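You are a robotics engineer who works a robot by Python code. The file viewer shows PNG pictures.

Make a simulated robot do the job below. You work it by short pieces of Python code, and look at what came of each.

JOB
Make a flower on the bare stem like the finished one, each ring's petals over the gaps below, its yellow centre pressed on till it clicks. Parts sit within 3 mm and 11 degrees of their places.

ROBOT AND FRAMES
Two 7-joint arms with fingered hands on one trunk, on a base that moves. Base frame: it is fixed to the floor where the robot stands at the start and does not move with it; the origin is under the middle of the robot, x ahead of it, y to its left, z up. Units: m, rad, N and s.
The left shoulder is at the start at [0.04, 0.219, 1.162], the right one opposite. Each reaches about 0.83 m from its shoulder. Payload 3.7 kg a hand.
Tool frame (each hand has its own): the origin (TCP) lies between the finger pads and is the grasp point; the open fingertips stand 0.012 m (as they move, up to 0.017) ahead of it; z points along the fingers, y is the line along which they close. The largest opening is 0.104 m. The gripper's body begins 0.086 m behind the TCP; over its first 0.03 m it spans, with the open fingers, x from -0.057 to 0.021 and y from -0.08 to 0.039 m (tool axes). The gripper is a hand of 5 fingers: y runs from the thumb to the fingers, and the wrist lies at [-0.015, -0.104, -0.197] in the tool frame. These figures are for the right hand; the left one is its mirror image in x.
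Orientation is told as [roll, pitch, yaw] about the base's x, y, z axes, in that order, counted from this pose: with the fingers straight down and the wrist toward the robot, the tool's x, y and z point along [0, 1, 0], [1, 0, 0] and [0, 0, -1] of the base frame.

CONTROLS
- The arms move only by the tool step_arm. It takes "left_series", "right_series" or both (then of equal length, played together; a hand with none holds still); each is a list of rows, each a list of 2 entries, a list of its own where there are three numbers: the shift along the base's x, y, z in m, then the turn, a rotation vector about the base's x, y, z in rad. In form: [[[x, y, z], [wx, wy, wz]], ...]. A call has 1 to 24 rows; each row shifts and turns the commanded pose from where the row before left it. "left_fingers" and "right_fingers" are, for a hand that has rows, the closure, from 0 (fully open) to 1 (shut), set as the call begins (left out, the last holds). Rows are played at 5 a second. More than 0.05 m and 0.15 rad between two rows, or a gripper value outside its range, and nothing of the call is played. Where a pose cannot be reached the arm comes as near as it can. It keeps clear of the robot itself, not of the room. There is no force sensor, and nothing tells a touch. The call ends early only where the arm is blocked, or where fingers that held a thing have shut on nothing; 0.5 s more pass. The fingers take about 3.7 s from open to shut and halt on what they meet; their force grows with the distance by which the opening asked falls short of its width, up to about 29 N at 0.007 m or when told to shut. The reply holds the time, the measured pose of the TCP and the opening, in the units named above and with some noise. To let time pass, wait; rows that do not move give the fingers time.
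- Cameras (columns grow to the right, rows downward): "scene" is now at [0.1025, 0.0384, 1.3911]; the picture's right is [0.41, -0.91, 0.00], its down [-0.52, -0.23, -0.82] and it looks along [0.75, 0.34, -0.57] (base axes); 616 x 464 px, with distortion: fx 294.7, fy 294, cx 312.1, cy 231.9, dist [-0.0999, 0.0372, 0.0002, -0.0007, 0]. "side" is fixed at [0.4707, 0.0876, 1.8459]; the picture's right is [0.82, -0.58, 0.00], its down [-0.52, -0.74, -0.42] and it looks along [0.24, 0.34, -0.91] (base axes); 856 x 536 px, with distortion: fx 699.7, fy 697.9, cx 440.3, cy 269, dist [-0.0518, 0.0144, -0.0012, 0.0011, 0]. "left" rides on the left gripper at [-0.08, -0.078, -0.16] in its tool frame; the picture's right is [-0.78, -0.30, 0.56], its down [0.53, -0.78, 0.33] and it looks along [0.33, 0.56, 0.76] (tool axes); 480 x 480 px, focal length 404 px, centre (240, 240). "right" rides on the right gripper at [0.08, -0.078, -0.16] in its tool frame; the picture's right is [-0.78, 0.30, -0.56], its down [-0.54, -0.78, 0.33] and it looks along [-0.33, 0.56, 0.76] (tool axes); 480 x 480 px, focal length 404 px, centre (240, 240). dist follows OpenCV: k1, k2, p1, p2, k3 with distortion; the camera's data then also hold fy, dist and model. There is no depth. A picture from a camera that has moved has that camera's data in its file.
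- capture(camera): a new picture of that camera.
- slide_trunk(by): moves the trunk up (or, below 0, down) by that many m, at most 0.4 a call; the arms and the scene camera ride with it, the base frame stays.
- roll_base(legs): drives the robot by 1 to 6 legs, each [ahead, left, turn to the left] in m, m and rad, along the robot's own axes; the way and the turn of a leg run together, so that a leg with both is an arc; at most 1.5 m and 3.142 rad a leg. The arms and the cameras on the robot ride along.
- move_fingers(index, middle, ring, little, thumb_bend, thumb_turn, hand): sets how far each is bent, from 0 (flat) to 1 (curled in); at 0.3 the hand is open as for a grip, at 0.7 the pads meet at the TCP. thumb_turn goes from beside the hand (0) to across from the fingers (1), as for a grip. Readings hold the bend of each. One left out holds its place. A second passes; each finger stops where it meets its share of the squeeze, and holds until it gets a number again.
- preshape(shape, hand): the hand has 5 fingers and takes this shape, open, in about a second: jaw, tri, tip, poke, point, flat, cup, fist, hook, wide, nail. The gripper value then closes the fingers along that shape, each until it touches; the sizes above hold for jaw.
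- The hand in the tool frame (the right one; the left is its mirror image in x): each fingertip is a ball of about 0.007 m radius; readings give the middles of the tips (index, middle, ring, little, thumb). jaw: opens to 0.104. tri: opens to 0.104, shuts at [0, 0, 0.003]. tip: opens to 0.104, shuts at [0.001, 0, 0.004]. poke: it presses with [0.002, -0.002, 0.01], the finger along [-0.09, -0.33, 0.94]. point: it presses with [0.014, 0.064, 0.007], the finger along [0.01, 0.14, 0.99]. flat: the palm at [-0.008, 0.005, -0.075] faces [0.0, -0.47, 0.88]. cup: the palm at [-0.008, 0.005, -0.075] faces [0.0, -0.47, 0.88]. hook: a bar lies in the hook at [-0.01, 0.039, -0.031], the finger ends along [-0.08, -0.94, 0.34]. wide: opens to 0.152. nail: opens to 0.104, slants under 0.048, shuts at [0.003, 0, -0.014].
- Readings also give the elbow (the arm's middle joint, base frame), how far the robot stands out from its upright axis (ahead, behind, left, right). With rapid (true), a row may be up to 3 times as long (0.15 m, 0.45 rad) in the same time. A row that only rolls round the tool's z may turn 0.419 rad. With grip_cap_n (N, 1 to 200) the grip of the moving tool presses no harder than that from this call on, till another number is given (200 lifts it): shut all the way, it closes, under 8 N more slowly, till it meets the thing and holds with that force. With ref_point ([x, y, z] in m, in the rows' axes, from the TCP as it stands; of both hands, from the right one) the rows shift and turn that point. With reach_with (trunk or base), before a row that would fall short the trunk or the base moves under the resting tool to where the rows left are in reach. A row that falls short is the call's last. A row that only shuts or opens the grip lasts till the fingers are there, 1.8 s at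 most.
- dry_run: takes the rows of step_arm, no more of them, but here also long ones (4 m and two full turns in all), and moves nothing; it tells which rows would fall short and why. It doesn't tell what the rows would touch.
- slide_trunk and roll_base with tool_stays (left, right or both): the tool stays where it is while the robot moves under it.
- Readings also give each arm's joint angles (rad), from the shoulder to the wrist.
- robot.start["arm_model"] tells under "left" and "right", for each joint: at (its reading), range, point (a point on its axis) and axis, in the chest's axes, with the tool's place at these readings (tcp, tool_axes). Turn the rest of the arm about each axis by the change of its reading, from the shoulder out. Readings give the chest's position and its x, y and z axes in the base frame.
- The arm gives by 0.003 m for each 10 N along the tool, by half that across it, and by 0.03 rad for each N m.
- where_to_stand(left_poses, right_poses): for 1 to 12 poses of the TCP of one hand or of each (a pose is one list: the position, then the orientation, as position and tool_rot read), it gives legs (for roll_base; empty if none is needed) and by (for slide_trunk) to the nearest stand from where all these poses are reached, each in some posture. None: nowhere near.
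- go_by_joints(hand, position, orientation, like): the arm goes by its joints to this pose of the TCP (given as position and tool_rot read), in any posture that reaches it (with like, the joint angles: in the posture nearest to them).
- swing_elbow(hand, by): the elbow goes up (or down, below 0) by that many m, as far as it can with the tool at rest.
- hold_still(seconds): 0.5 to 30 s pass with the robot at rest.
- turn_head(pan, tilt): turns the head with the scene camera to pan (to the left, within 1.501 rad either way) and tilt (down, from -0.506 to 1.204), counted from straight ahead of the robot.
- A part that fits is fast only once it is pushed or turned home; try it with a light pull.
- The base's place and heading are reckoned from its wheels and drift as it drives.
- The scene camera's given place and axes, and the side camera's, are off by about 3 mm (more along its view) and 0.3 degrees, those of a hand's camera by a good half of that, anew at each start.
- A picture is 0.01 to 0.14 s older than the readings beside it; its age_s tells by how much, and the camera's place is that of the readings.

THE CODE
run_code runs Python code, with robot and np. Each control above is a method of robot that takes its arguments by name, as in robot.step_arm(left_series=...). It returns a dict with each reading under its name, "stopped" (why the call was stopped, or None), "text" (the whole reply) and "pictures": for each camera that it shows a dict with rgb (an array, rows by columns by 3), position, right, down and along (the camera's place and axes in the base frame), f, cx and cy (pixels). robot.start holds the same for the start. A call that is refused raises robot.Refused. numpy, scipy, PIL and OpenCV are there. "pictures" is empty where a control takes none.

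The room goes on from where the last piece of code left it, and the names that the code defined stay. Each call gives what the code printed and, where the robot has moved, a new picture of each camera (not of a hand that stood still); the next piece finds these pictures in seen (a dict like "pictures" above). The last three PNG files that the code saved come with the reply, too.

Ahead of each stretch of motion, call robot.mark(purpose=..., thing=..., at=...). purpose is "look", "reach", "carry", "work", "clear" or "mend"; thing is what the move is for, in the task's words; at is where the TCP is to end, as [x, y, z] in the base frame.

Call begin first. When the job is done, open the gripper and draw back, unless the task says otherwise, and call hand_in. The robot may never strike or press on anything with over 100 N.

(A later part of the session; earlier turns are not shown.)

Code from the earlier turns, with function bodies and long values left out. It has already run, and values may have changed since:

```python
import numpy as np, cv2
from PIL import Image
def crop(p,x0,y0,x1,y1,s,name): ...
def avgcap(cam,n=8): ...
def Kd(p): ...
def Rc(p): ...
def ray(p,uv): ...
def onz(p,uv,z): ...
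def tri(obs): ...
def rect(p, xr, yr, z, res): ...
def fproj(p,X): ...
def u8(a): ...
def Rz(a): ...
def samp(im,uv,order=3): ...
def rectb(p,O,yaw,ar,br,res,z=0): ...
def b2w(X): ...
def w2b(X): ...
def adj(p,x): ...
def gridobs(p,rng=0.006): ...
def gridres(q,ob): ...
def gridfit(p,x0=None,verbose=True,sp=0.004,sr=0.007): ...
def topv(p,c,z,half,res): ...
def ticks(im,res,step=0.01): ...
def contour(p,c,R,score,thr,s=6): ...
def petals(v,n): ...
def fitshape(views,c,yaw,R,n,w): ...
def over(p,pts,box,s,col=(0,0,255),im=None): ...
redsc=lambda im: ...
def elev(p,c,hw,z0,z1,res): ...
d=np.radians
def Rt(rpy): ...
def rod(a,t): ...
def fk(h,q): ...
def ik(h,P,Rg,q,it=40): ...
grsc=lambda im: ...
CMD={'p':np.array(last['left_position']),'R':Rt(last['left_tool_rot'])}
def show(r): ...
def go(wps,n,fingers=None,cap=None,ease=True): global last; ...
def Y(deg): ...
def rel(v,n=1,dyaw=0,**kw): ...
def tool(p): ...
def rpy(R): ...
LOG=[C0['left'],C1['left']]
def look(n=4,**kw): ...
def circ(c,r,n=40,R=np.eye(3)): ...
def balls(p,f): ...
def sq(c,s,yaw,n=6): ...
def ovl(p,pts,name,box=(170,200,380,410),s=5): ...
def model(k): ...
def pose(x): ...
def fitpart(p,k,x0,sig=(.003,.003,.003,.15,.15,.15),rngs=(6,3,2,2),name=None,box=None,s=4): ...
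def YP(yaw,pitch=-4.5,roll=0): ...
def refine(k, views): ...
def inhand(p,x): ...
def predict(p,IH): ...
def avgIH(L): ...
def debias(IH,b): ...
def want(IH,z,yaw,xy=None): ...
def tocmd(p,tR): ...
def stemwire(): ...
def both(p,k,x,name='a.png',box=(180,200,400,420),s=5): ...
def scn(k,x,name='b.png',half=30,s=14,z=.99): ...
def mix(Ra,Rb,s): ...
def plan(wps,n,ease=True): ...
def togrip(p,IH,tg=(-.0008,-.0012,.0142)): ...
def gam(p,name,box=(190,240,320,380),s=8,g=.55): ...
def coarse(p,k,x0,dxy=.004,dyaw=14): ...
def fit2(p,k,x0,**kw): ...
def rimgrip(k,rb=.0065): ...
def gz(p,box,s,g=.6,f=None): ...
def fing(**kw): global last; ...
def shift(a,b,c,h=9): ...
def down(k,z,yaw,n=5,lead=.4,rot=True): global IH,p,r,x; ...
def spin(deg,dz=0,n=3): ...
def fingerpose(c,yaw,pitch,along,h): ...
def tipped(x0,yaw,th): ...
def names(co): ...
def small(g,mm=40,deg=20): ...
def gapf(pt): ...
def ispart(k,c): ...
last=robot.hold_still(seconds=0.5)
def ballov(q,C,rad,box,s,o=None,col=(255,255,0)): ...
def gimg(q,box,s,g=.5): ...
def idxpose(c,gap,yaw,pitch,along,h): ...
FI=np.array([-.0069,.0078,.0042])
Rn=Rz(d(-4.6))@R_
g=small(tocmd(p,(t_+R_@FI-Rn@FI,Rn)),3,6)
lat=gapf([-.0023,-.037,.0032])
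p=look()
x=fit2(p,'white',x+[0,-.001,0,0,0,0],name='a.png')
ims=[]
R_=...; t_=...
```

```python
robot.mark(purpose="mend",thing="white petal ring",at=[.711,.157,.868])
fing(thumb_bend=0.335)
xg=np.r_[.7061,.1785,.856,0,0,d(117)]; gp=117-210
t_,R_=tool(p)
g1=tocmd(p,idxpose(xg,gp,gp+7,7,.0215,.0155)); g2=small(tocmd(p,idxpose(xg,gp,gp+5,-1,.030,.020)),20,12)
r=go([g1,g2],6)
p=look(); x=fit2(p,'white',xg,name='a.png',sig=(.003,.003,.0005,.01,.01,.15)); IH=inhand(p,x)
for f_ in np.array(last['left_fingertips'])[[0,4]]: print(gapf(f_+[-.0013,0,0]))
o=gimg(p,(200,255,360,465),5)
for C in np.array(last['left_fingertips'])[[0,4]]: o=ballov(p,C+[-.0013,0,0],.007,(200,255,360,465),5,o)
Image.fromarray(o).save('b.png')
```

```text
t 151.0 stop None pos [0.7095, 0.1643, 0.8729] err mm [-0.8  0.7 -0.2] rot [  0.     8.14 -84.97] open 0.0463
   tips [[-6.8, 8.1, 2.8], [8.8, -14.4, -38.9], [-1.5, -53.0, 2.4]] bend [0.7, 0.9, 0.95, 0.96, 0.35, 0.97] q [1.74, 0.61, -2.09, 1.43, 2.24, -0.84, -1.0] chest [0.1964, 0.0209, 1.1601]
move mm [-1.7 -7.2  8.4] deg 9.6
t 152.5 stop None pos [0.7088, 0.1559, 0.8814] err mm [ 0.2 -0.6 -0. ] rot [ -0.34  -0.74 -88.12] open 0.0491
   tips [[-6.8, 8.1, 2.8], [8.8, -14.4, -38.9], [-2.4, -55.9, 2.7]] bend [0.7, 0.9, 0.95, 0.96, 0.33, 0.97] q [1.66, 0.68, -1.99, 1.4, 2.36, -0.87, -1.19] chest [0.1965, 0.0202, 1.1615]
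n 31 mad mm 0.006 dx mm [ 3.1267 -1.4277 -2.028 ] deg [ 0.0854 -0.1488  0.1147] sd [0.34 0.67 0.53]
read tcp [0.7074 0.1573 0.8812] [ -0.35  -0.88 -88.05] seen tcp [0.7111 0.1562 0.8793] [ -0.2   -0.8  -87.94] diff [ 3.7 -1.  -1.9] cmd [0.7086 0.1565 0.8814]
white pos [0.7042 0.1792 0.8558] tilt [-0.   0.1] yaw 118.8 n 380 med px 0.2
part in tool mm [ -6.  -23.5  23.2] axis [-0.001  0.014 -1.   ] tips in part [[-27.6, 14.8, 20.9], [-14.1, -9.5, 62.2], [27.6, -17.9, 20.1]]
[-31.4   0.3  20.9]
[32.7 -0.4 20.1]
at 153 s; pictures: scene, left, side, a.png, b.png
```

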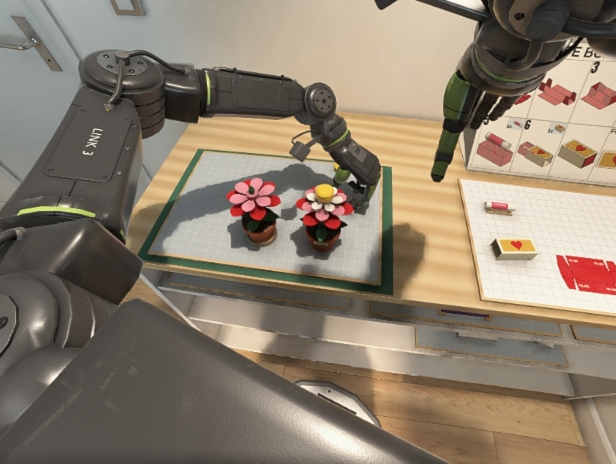

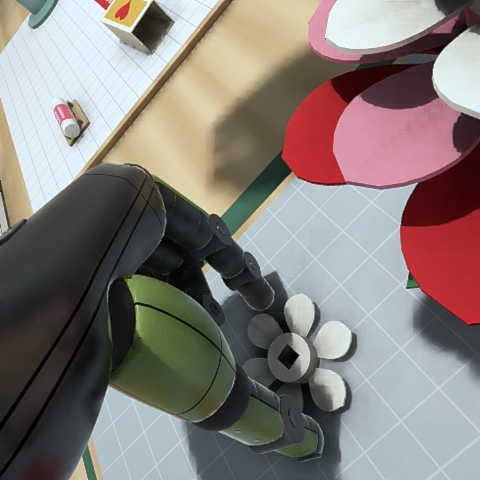

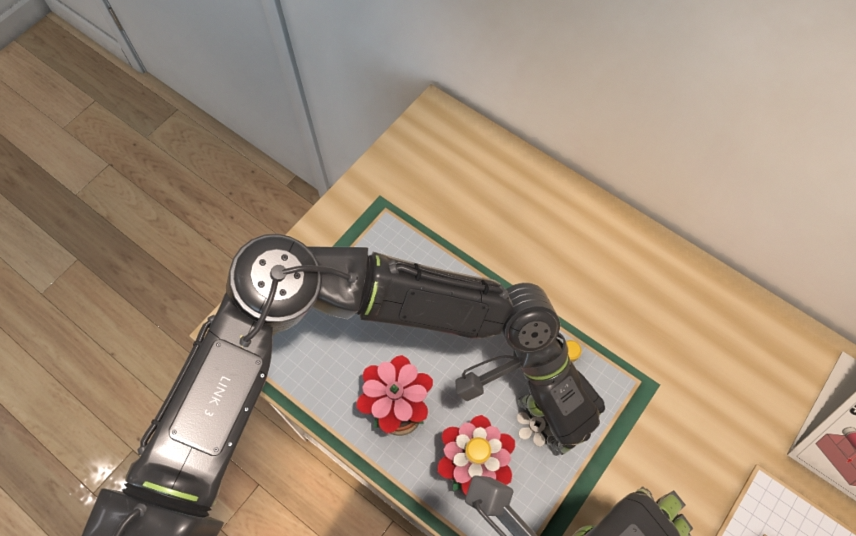

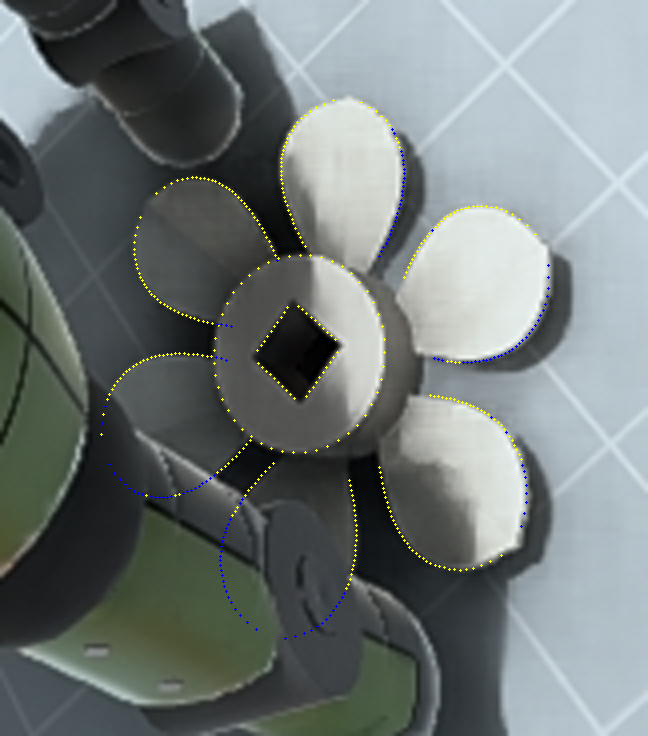

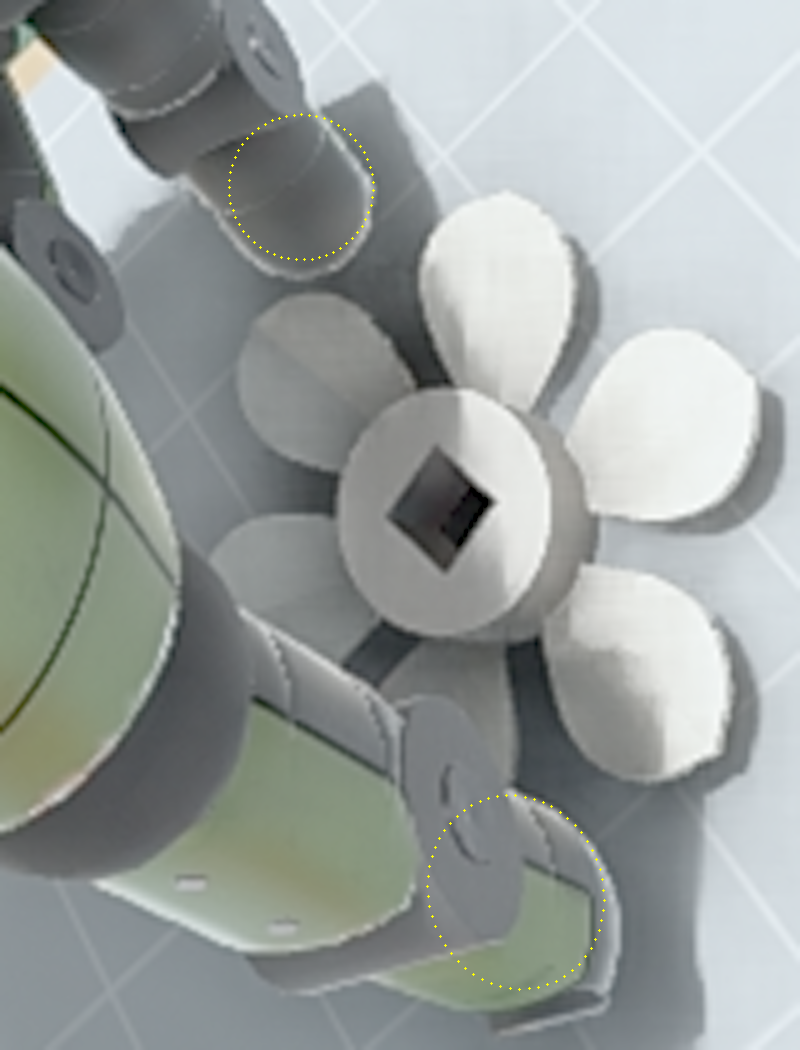

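```python
xW0=x.copy(); gp=np.degrees(x[5])-210
t_,R_=tool(p); hi=(t_+R_@FI)[2]-x[2]; print(hi)
v=np.array([0,.0016,.0068-hi])
robot.mark(purpose="reach",thing="white petal ring",at=(CMD['p']+v).tolist())
r=go([(CMD['p']+v*[1,1,.4],CMD['R']),(CMD['p']+v,CMD['R'])],4)
p=look(); x=fit2(p,'white',xW0,name='a.png'); IH=inhand(p,x)
for f_ in np.array(last['left_fingertips'])[[0,4]]: print(gapf(f_+[-.0013,0,0]))
print(gapf(FI))
gam(p,'b.png',box=(200,255,370,470),s=5)
```

```text
0.019471932773473033
t 153.8 stop None pos [0.709, 0.1582, 0.8706] err mm [0.4 0.1 1.9] rot [ -0.34  -0.74 -88.12] open 0.049
   tips [[-6.5, 7.5, 3.3], [8.8, -14.4, -38.9], [-2.4, -55.9, 2.7]] bend [0.7, 0.9, 0.95, 0.96, 0.33, 0.97] q [1.63, 0.67, -1.98, 1.39, 2.35, -0.86, -1.21] chest [0.1963, 0.02, 1.1615]
n 33 mad mm 0.004 dx mm [ 2.942  -1.219  -1.1152] deg [ 0.0791 -0.0849  0.0915] sd [0.29 0.6  0.53]
read tcp [0.7083 0.1589 0.8681] [ -0.29  -0.89 -88.01] seen tcp [0.7116 0.158  0.867 ] [ -0.2   -0.81 -87.92] diff [ 3.3 -0.9 -1.1] cmd [0.7086 0.1581 0.8687]
white pos [0.7044 0.1804 0.8552] tilt [-0.1  0. ] yaw 120.3 n 337 med px 0.22
part in tool mm [ -6.4 -22.8  11.5] axis [-0.003  0.012 -1.   ] tips in part [[-26.6, 14.4, 8.6], [-14.1, -9.8, 50.5], [27.4, -19.2, 8.4]]
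[-30.2   0.5   8.6]
[33.3 -1.6  8.4]
[-30.5  -0.4   7.7]
at 154 s; pictures: scene, left, side, a.png, b.png
```

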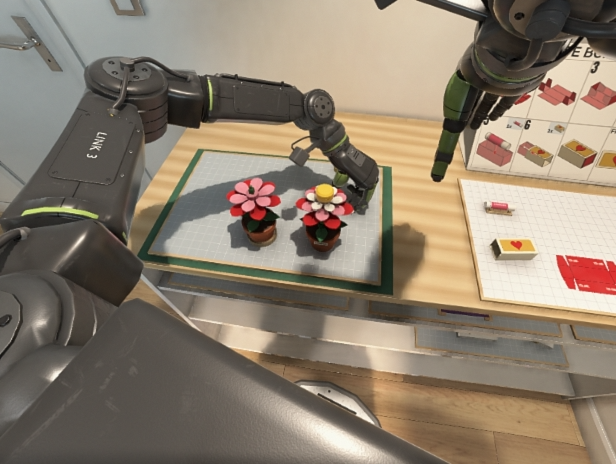

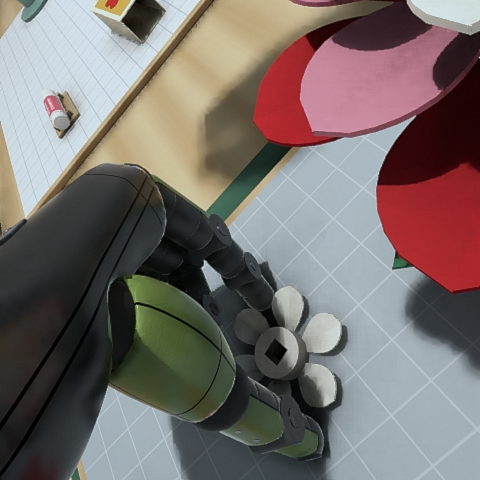

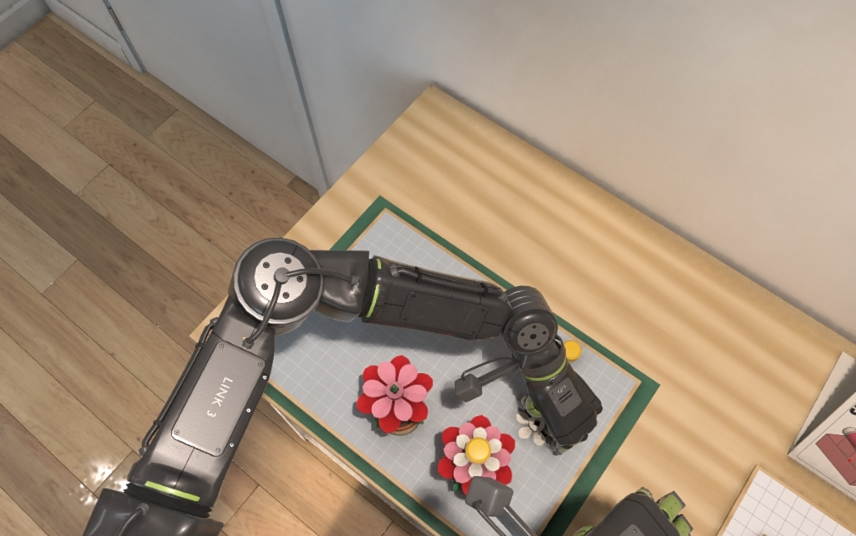

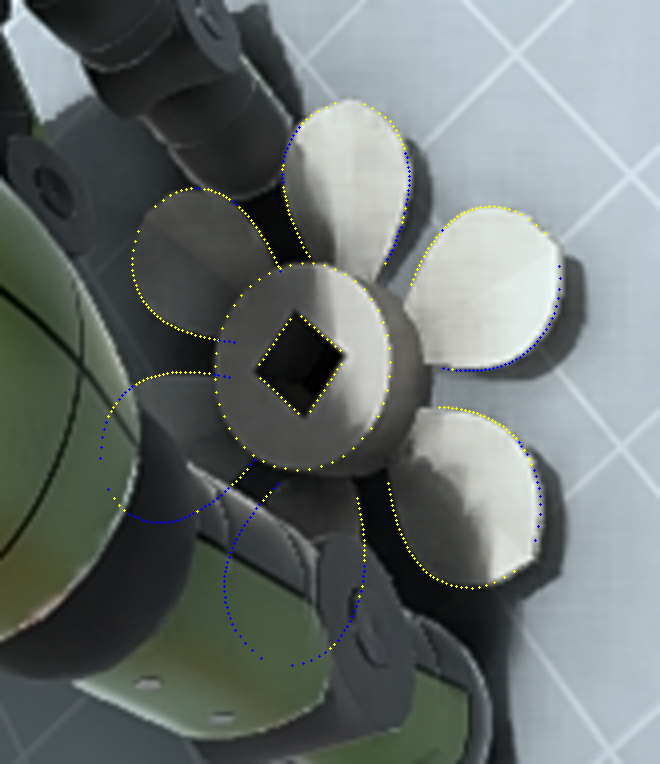

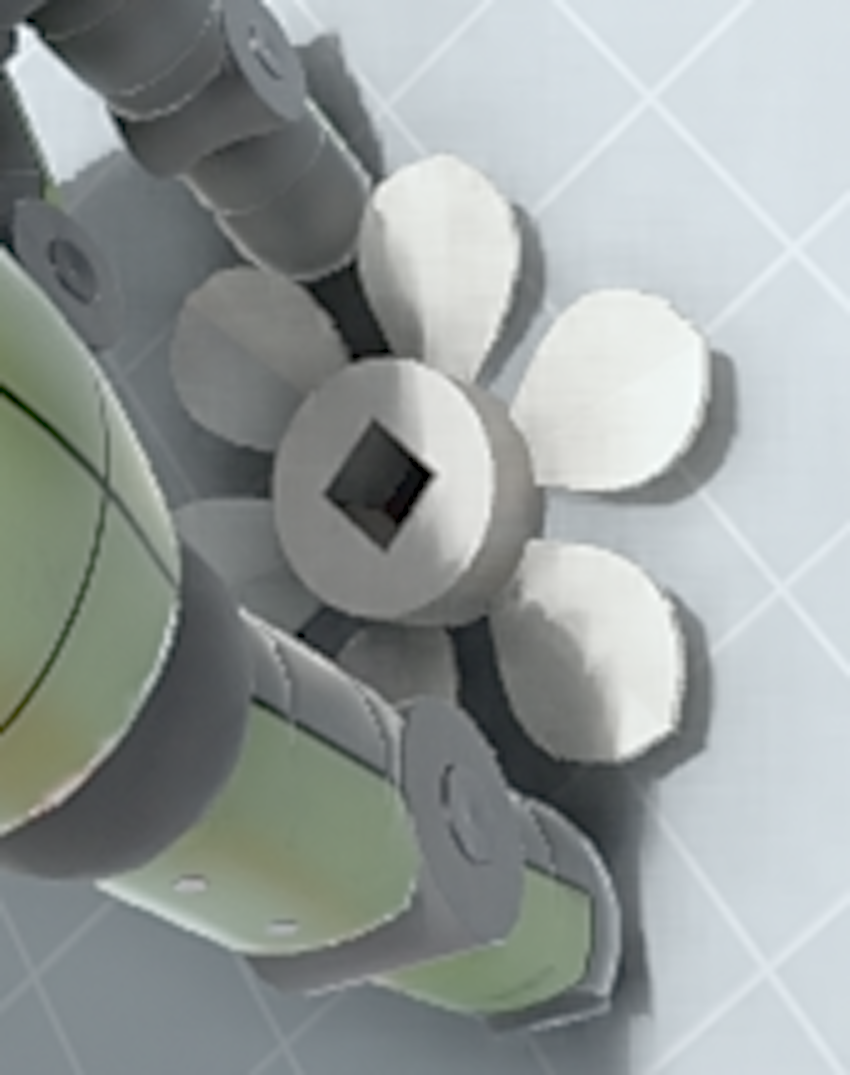

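```python
fing(thumb_bend=0.40)
p=look(); x=fit2(p,'white',x+[0,-.001,0,0,0,0],name='a.png'); IH=inhand(p,x)
for f_ in np.array(last['left_fingertips'])[[0,4]]: print(gapf(f_+[-.0013,0,0]))
print(gapf(FI))
gam(p,'b.png',box=(200,255,370,470),s=5)
```

```text
t 155.1 stop None pos [0.7098, 0.1602, 0.8705] err mm [1.2 2.1 1.8] rot [ -0.34  -0.74 -88.01] open 0.0408
   tips [[-6.0, 9.0, 3.9], [8.8, -14.4, -38.9], [-0.5, -46.6, 3.2]] bend [0.68, 0.9, 0.95, 0.96, 0.43, 0.98] q [1.63, 0.68, -1.98, 1.39, 2.35, -0.86, -1.21] chest [0.196, 0.0206, 1.1615]
n 34 mad mm 0.008 dx mm [ 3.6272 -0.9291 -1.7927] deg [ 0.0542 -0.2312  0.1308] sd [0.3  0.6  0.52]
read tcp [0.7072 0.16   0.8694] [ -0.44  -0.79 -88.  ] seen tcp [0.7116 0.1595 0.8678] [ -0.21  -0.74 -87.88] diff [ 4.4 -0.6 -1.5] cmd [0.7086 0.1581 0.8687]
white pos [0.7059 0.1788 0.8562] tilt [ 1.4 -0.1] yaw 117.2 n 347 med px 0.24
part in tool mm [ -4.9 -19.7  11.4] axis [-0.006  0.037 -0.999] tips in part [[-25.3, 13.0, 8.6], [-9.1, -11.3, 50.4], [22.7, -15.6, 7.2]]
[-28.5  -0.1   8.6]
[27.3 -0.9  7.2]
[-27.3  -0.4   8.2]
at 155 s; pictures: scene, left, side, a.png, b.png
```

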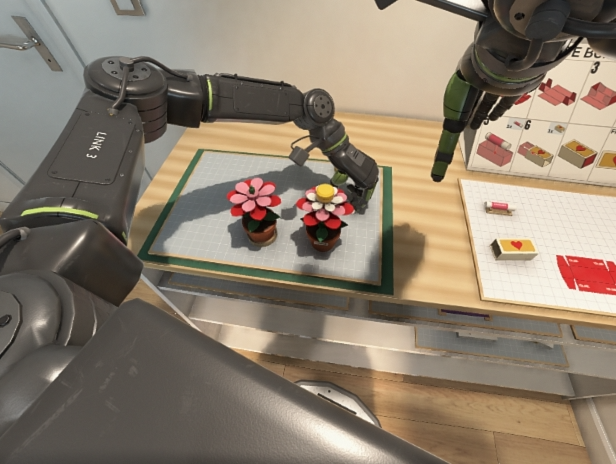

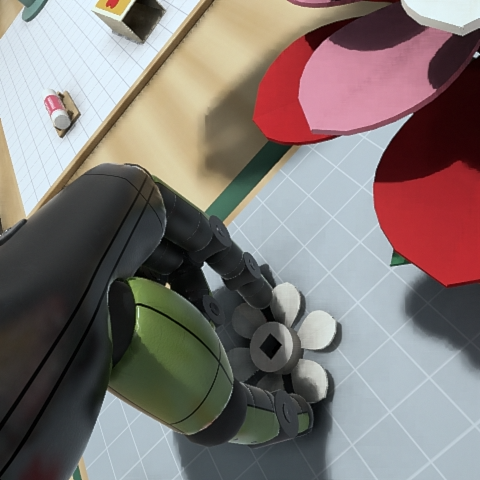

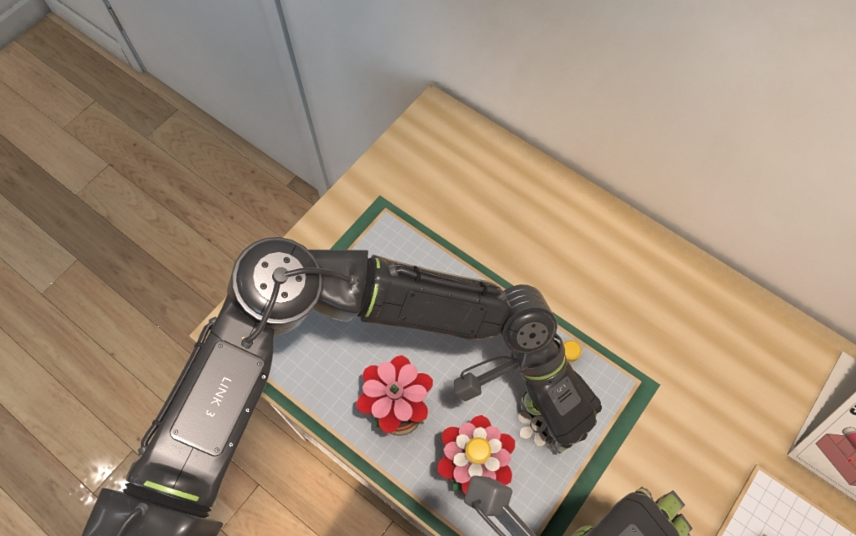

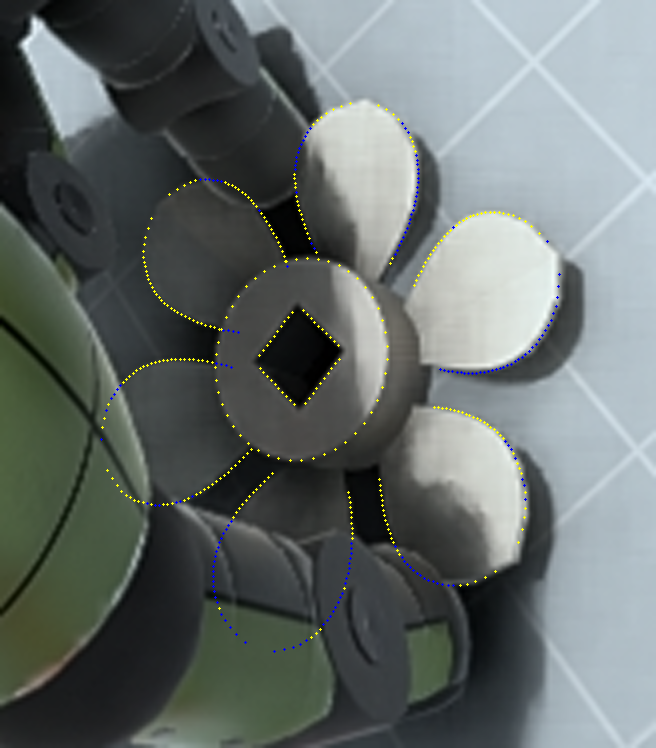

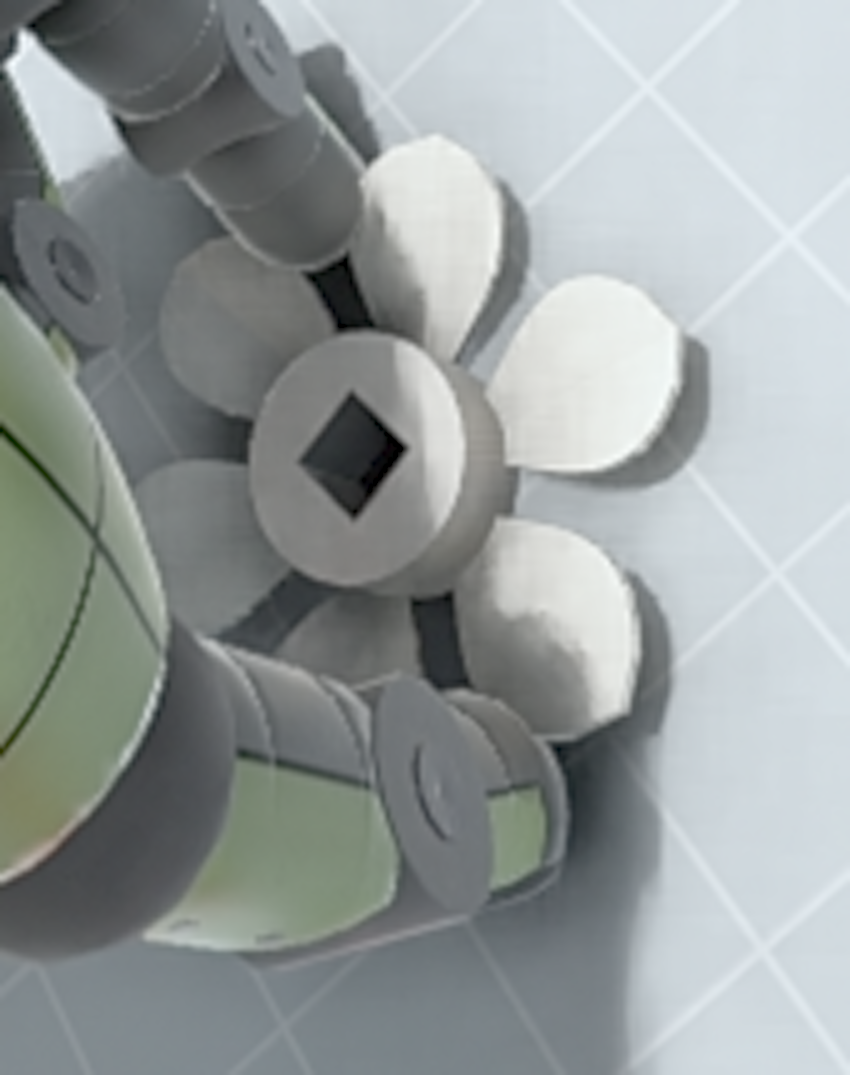

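```python
robot.mark(purpose="carry",thing="white petal ring",at=[.555,.285,1.001])
r=rel([0,0,.009],4)
p=look(); xa=fit2(p,'white',predict(p,IH),name='a.png'); xb=fit2(p,'white',x,name='c.png')
gam(p,'b.png',box=(200,255,370,470),s=5)
```

```text
t 156.3 stop None pos [0.7089, 0.1581, 0.877] err mm [ 0.3  0.  -0.7] rot [ -0.34  -0.74 -88.12] open 0.0395
   tips [[-6.0, 8.6, 3.9], [8.8, -14.4, -38.9], [-1.8, -45.9, 3.4]] bend [0.69, 0.9, 0.95, 0.96, 0.43, 0.98] q [1.64, 0.68, -1.98, 1.4, 2.35, -0.87, -1.19] chest [0.1965, 0.0201, 1.1615]
n 31 mad mm 0.005 dx mm [ 3.3753 -1.3357 -1.5988] deg [ 0.0086 -0.1697  0.1532] sd [0.34 0.66 0.55]
read tcp [0.7075 0.1589 0.8771] [ -0.38  -0.74 -88.08] seen tcp [0.7115 0.1578 0.8757] [ -0.21  -0.73 -87.93] diff [ 4.1 -1.1 -1.4] cmd [0.7086 0.1581 0.8777]
white pos [0.7043 0.1748 0.8561] tilt [0.1 0.3] yaw 118.3 n 357 med px 0.18
white pos [0.7045 0.1747 0.8557] tilt [-0.   0.2] yaw 118.3 n 361 med px 0.19
at 156 s; pictures: scene, left, side, a.png, c.png, b.png
```

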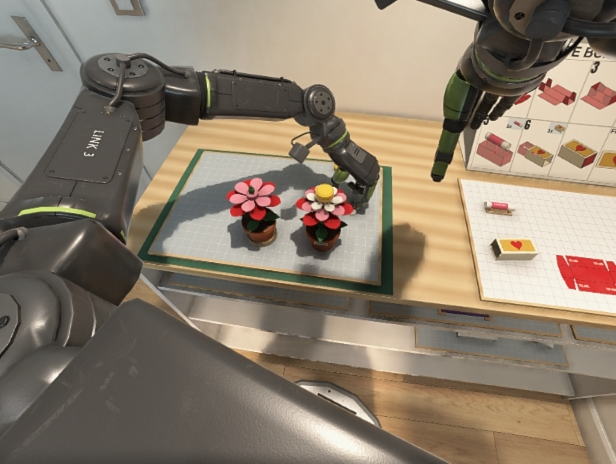

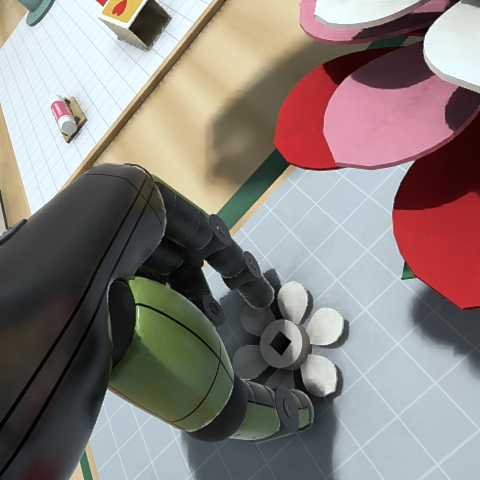

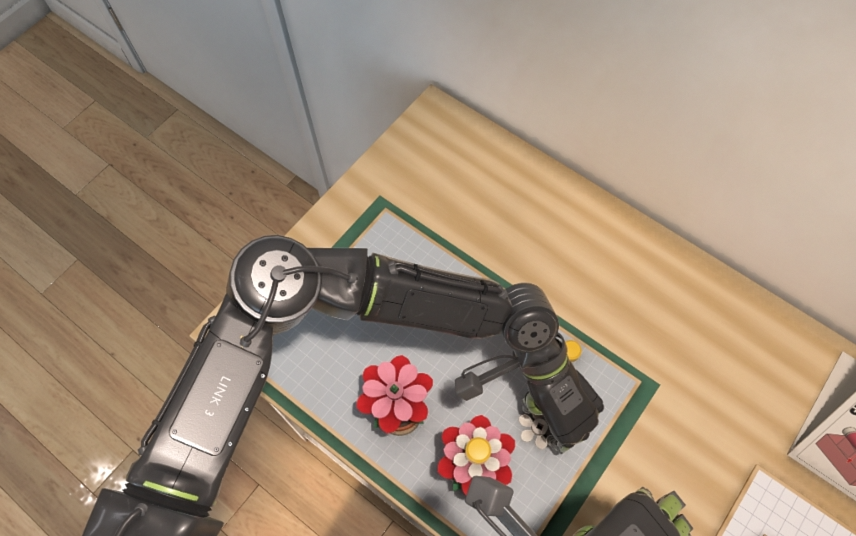

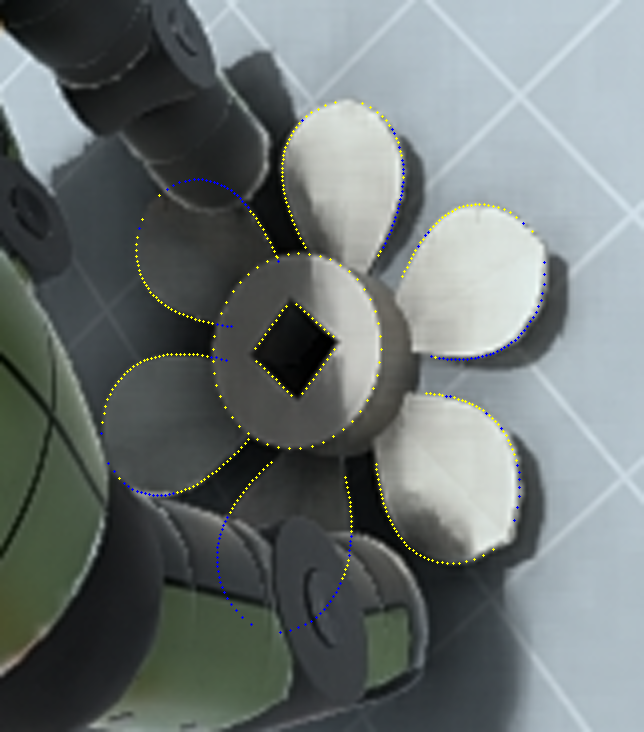

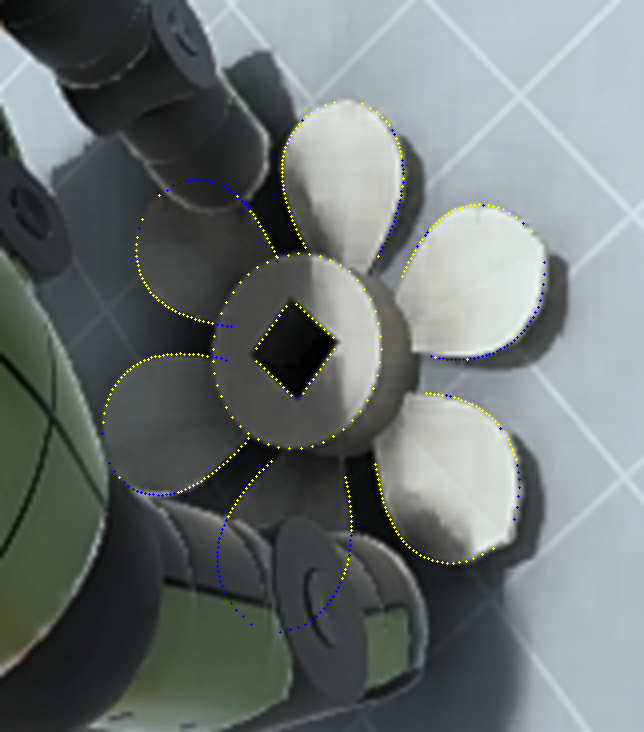

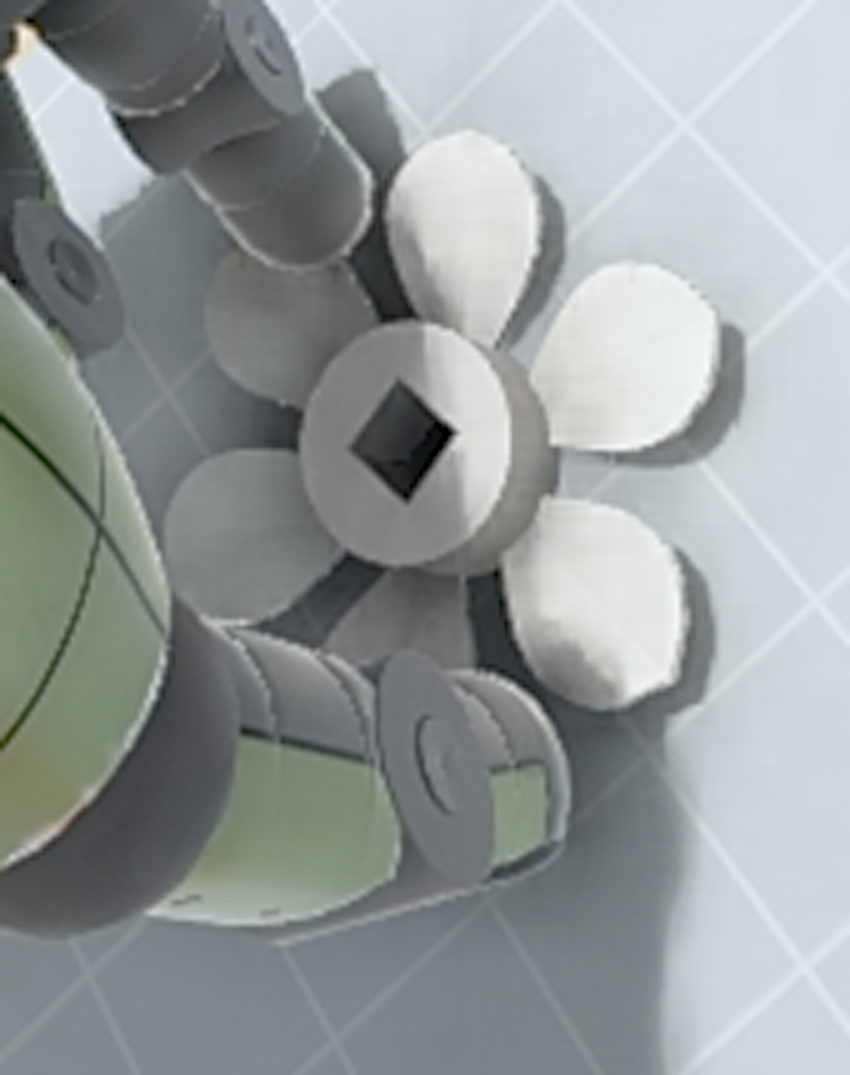

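```python
import linecache
xW0=xb.copy()
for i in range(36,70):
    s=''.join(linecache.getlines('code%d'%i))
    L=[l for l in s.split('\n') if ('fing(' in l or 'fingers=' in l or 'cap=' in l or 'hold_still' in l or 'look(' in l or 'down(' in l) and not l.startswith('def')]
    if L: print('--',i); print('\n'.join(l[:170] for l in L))
```

```text
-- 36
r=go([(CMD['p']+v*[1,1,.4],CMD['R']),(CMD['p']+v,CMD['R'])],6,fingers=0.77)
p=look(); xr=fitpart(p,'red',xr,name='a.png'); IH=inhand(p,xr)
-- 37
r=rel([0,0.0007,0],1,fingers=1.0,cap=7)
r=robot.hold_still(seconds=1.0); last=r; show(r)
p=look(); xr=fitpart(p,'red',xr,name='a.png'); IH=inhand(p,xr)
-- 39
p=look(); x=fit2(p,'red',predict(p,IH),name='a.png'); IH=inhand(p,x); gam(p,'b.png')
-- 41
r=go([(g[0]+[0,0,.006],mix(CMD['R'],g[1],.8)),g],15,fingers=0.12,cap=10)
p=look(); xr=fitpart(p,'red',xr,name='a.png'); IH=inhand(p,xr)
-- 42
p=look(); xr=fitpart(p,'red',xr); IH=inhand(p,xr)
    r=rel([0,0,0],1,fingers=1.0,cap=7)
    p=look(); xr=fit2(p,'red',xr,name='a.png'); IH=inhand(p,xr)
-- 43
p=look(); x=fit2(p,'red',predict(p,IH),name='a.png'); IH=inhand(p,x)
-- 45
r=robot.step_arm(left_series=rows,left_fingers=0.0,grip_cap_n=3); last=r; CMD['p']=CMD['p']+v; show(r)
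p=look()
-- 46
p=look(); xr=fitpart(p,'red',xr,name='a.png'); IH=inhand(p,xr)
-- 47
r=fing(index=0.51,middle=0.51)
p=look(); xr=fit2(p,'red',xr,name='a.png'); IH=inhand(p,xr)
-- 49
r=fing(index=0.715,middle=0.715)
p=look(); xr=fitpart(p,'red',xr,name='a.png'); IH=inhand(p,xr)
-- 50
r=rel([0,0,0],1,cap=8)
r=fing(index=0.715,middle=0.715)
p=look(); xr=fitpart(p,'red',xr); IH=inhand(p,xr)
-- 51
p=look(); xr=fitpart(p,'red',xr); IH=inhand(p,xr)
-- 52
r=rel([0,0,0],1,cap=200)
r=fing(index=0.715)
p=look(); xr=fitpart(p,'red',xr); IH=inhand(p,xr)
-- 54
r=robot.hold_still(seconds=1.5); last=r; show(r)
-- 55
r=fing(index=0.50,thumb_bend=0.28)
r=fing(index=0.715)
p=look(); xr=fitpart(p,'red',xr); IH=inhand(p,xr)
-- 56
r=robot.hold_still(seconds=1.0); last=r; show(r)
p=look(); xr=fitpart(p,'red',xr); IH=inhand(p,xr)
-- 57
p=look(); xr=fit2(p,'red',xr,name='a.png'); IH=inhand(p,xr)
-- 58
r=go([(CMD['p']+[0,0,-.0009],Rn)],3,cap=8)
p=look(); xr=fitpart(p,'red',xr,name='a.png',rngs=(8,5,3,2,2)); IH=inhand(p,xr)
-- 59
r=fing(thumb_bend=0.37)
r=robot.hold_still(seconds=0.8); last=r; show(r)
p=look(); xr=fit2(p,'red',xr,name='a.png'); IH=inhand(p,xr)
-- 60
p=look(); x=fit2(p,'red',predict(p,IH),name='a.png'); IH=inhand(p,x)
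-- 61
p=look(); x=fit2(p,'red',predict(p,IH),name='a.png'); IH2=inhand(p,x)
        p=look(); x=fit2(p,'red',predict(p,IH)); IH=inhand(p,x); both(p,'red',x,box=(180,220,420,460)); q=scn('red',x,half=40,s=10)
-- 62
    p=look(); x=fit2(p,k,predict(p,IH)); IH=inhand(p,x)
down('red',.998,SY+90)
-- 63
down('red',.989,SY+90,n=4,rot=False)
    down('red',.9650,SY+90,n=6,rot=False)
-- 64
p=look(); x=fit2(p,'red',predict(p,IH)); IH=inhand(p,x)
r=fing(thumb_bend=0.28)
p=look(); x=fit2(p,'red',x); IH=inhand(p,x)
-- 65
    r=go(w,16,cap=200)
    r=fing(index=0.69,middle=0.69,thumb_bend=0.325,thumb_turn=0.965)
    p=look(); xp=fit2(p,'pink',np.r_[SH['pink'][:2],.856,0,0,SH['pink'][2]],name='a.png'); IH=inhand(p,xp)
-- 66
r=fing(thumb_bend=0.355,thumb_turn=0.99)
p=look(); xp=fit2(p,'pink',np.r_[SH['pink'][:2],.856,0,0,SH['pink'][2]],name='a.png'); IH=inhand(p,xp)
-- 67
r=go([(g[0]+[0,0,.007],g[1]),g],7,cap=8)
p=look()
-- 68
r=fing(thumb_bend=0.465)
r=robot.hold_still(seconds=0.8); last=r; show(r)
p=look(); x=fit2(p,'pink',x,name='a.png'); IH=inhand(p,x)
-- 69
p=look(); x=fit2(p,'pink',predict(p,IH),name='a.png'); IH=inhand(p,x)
at 156 s; pictures: none, as the robot has not moved
```

```python
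ims=[]
for i in [36,37,38,39,41,43,47,48,49,50,51,53]:
    q=LOG[i]; t_,R_=tool(q); print(i,t_,rpy(R_))
    c=gimg(q,(195,260,345,450),2.6,.5); cv2.putText(c,str(i),(5,25),0,.9,(255,255,0),2); ims.append(c)
Image.fromarray(np.vstack([np.hstack(ims[i:i+4]) for i in range(0,12,4)])).save('a.png')
```

```text
36 [0.7087 0.2953 0.8691] [  -0.16    0.77 -128.81]
37 [0.7085 0.2954 0.8694] [  -0.17    0.71 -128.82]
38 [0.7088 0.296  0.8827] [  -0.23   -3.45 -125.96]
39 [0.6993 0.304  0.8997] [ -0.37  -9.22 -89.7 ]
41 [0.5634 0.2958 1.0118] [ -0.93  -8.97 -44.11]
43 [0.5635 0.2969 0.978 ] [ -0.93  -8.96 -44.07]
47 [0.508  0.4028 0.8872] [  0.22  -0.02 -67.08]
48 [0.5081 0.4018 0.8709] [ -0.05   4.37 -70.55]
49 [0.5082 0.4019 0.8715] [  0.01   4.34 -70.55]
50 [0.5062 0.4086 0.885 ] [  1.77 -10.16 -73.41]
51 [0.5578 0.2986 1.0264] [  1.9  -10.68 -77.59]
53 [0.5572 0.2983 1.0047] [  2.28 -10.65 -79.18]
at 156 s; pictures: a.png
```

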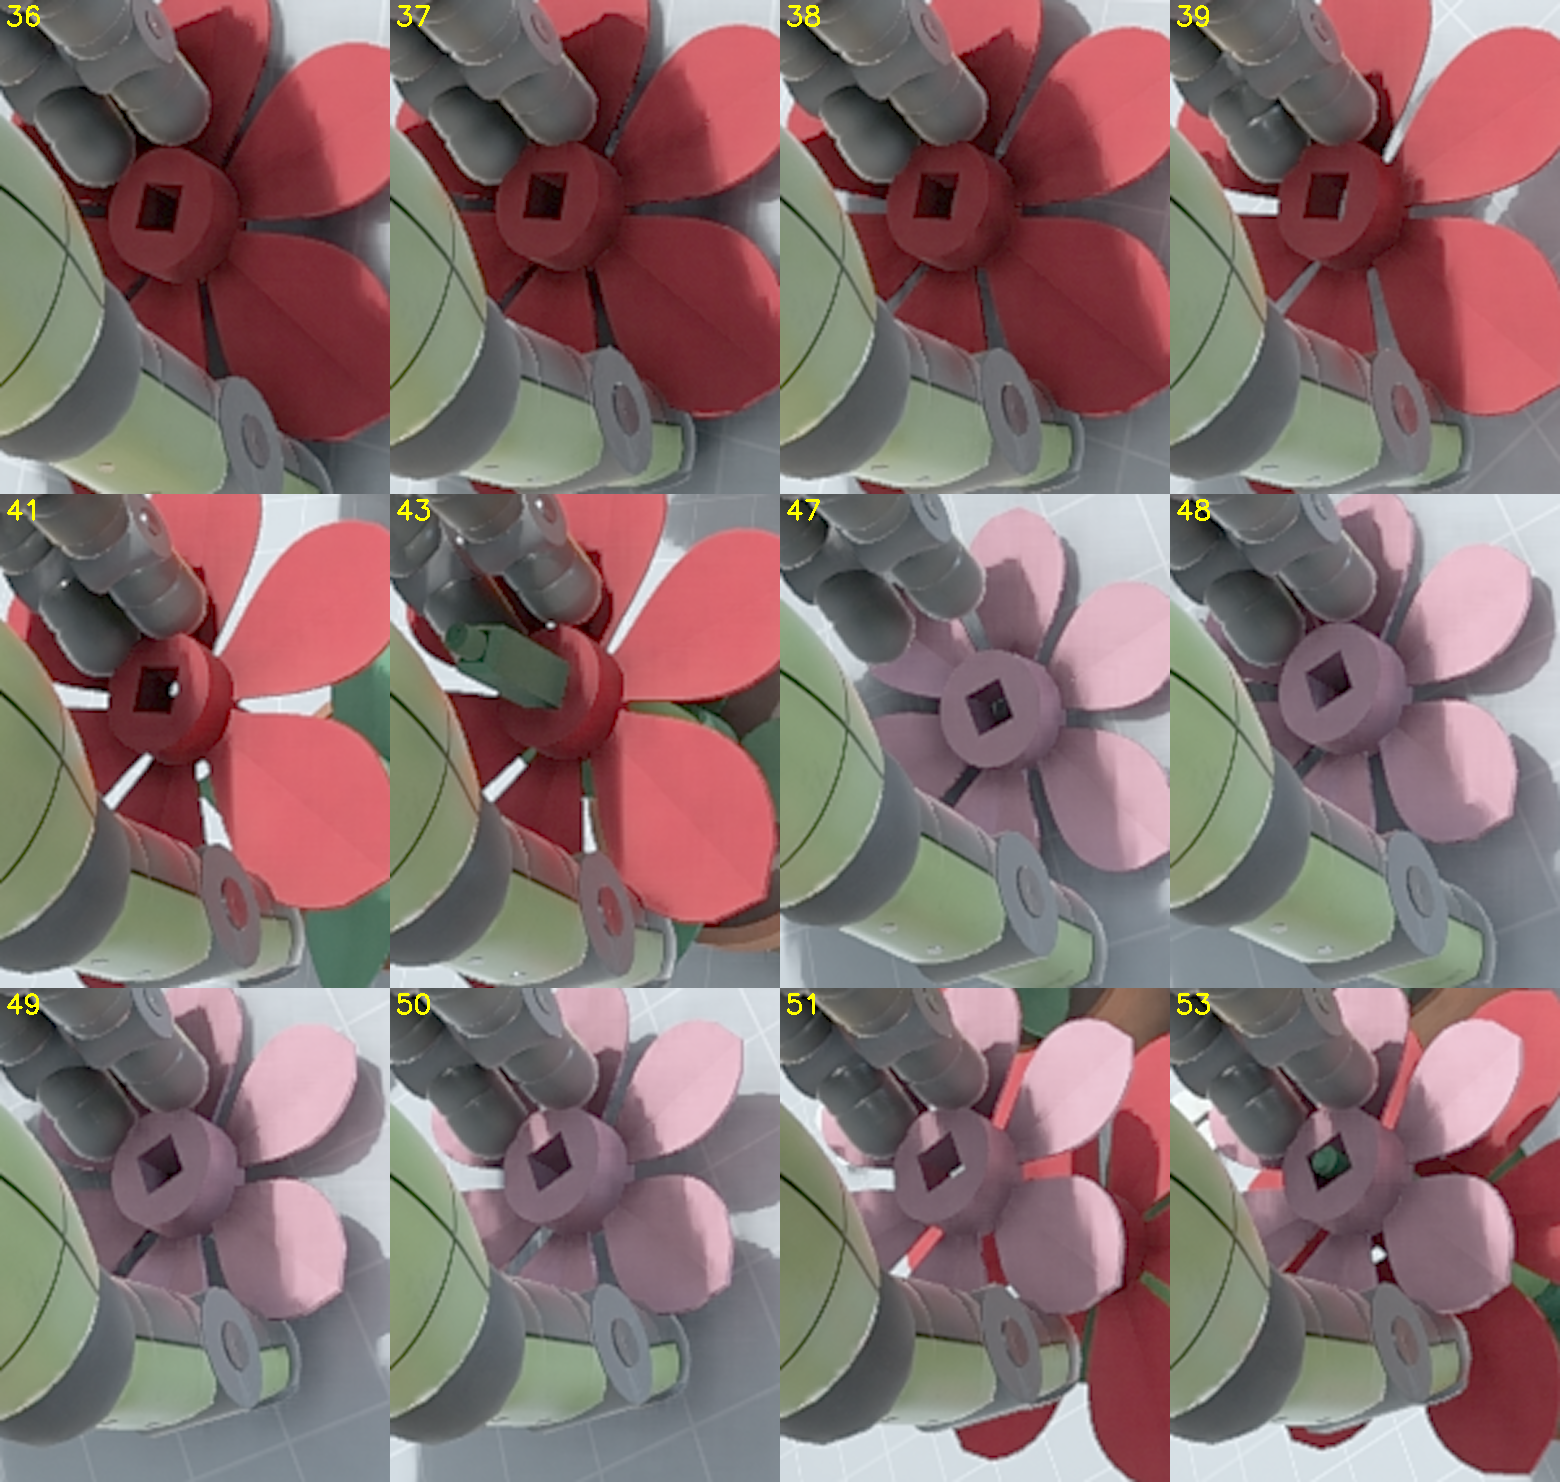

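```python
print(len(LOG))
A=[gimg(LOG[68],(200,270,290,360),7,.5),gimg(LOG[69],(190,280,280,370),7,.5),gimg(LOG[73],(260,385,350,475),7,.5)]
qr=avgcap('right',8); qc=avgcap('scene',8)
Bq=[gimg(qr,(130,385,220,475),7,.6),gimg(LOG[22],(220,180,310,270),7,.6),gimg(qc,(420,140,465,185),14,.6)]
Image.fromarray(np.vstack([np.hstack(A),np.hstack(Bq)])).save('a.png')
Image.fromarray(gimg(qr,(0,0,480,480),2,.7)).save('b.png')
```

```text
77
at 156 s; pictures: a.png, b.png
```

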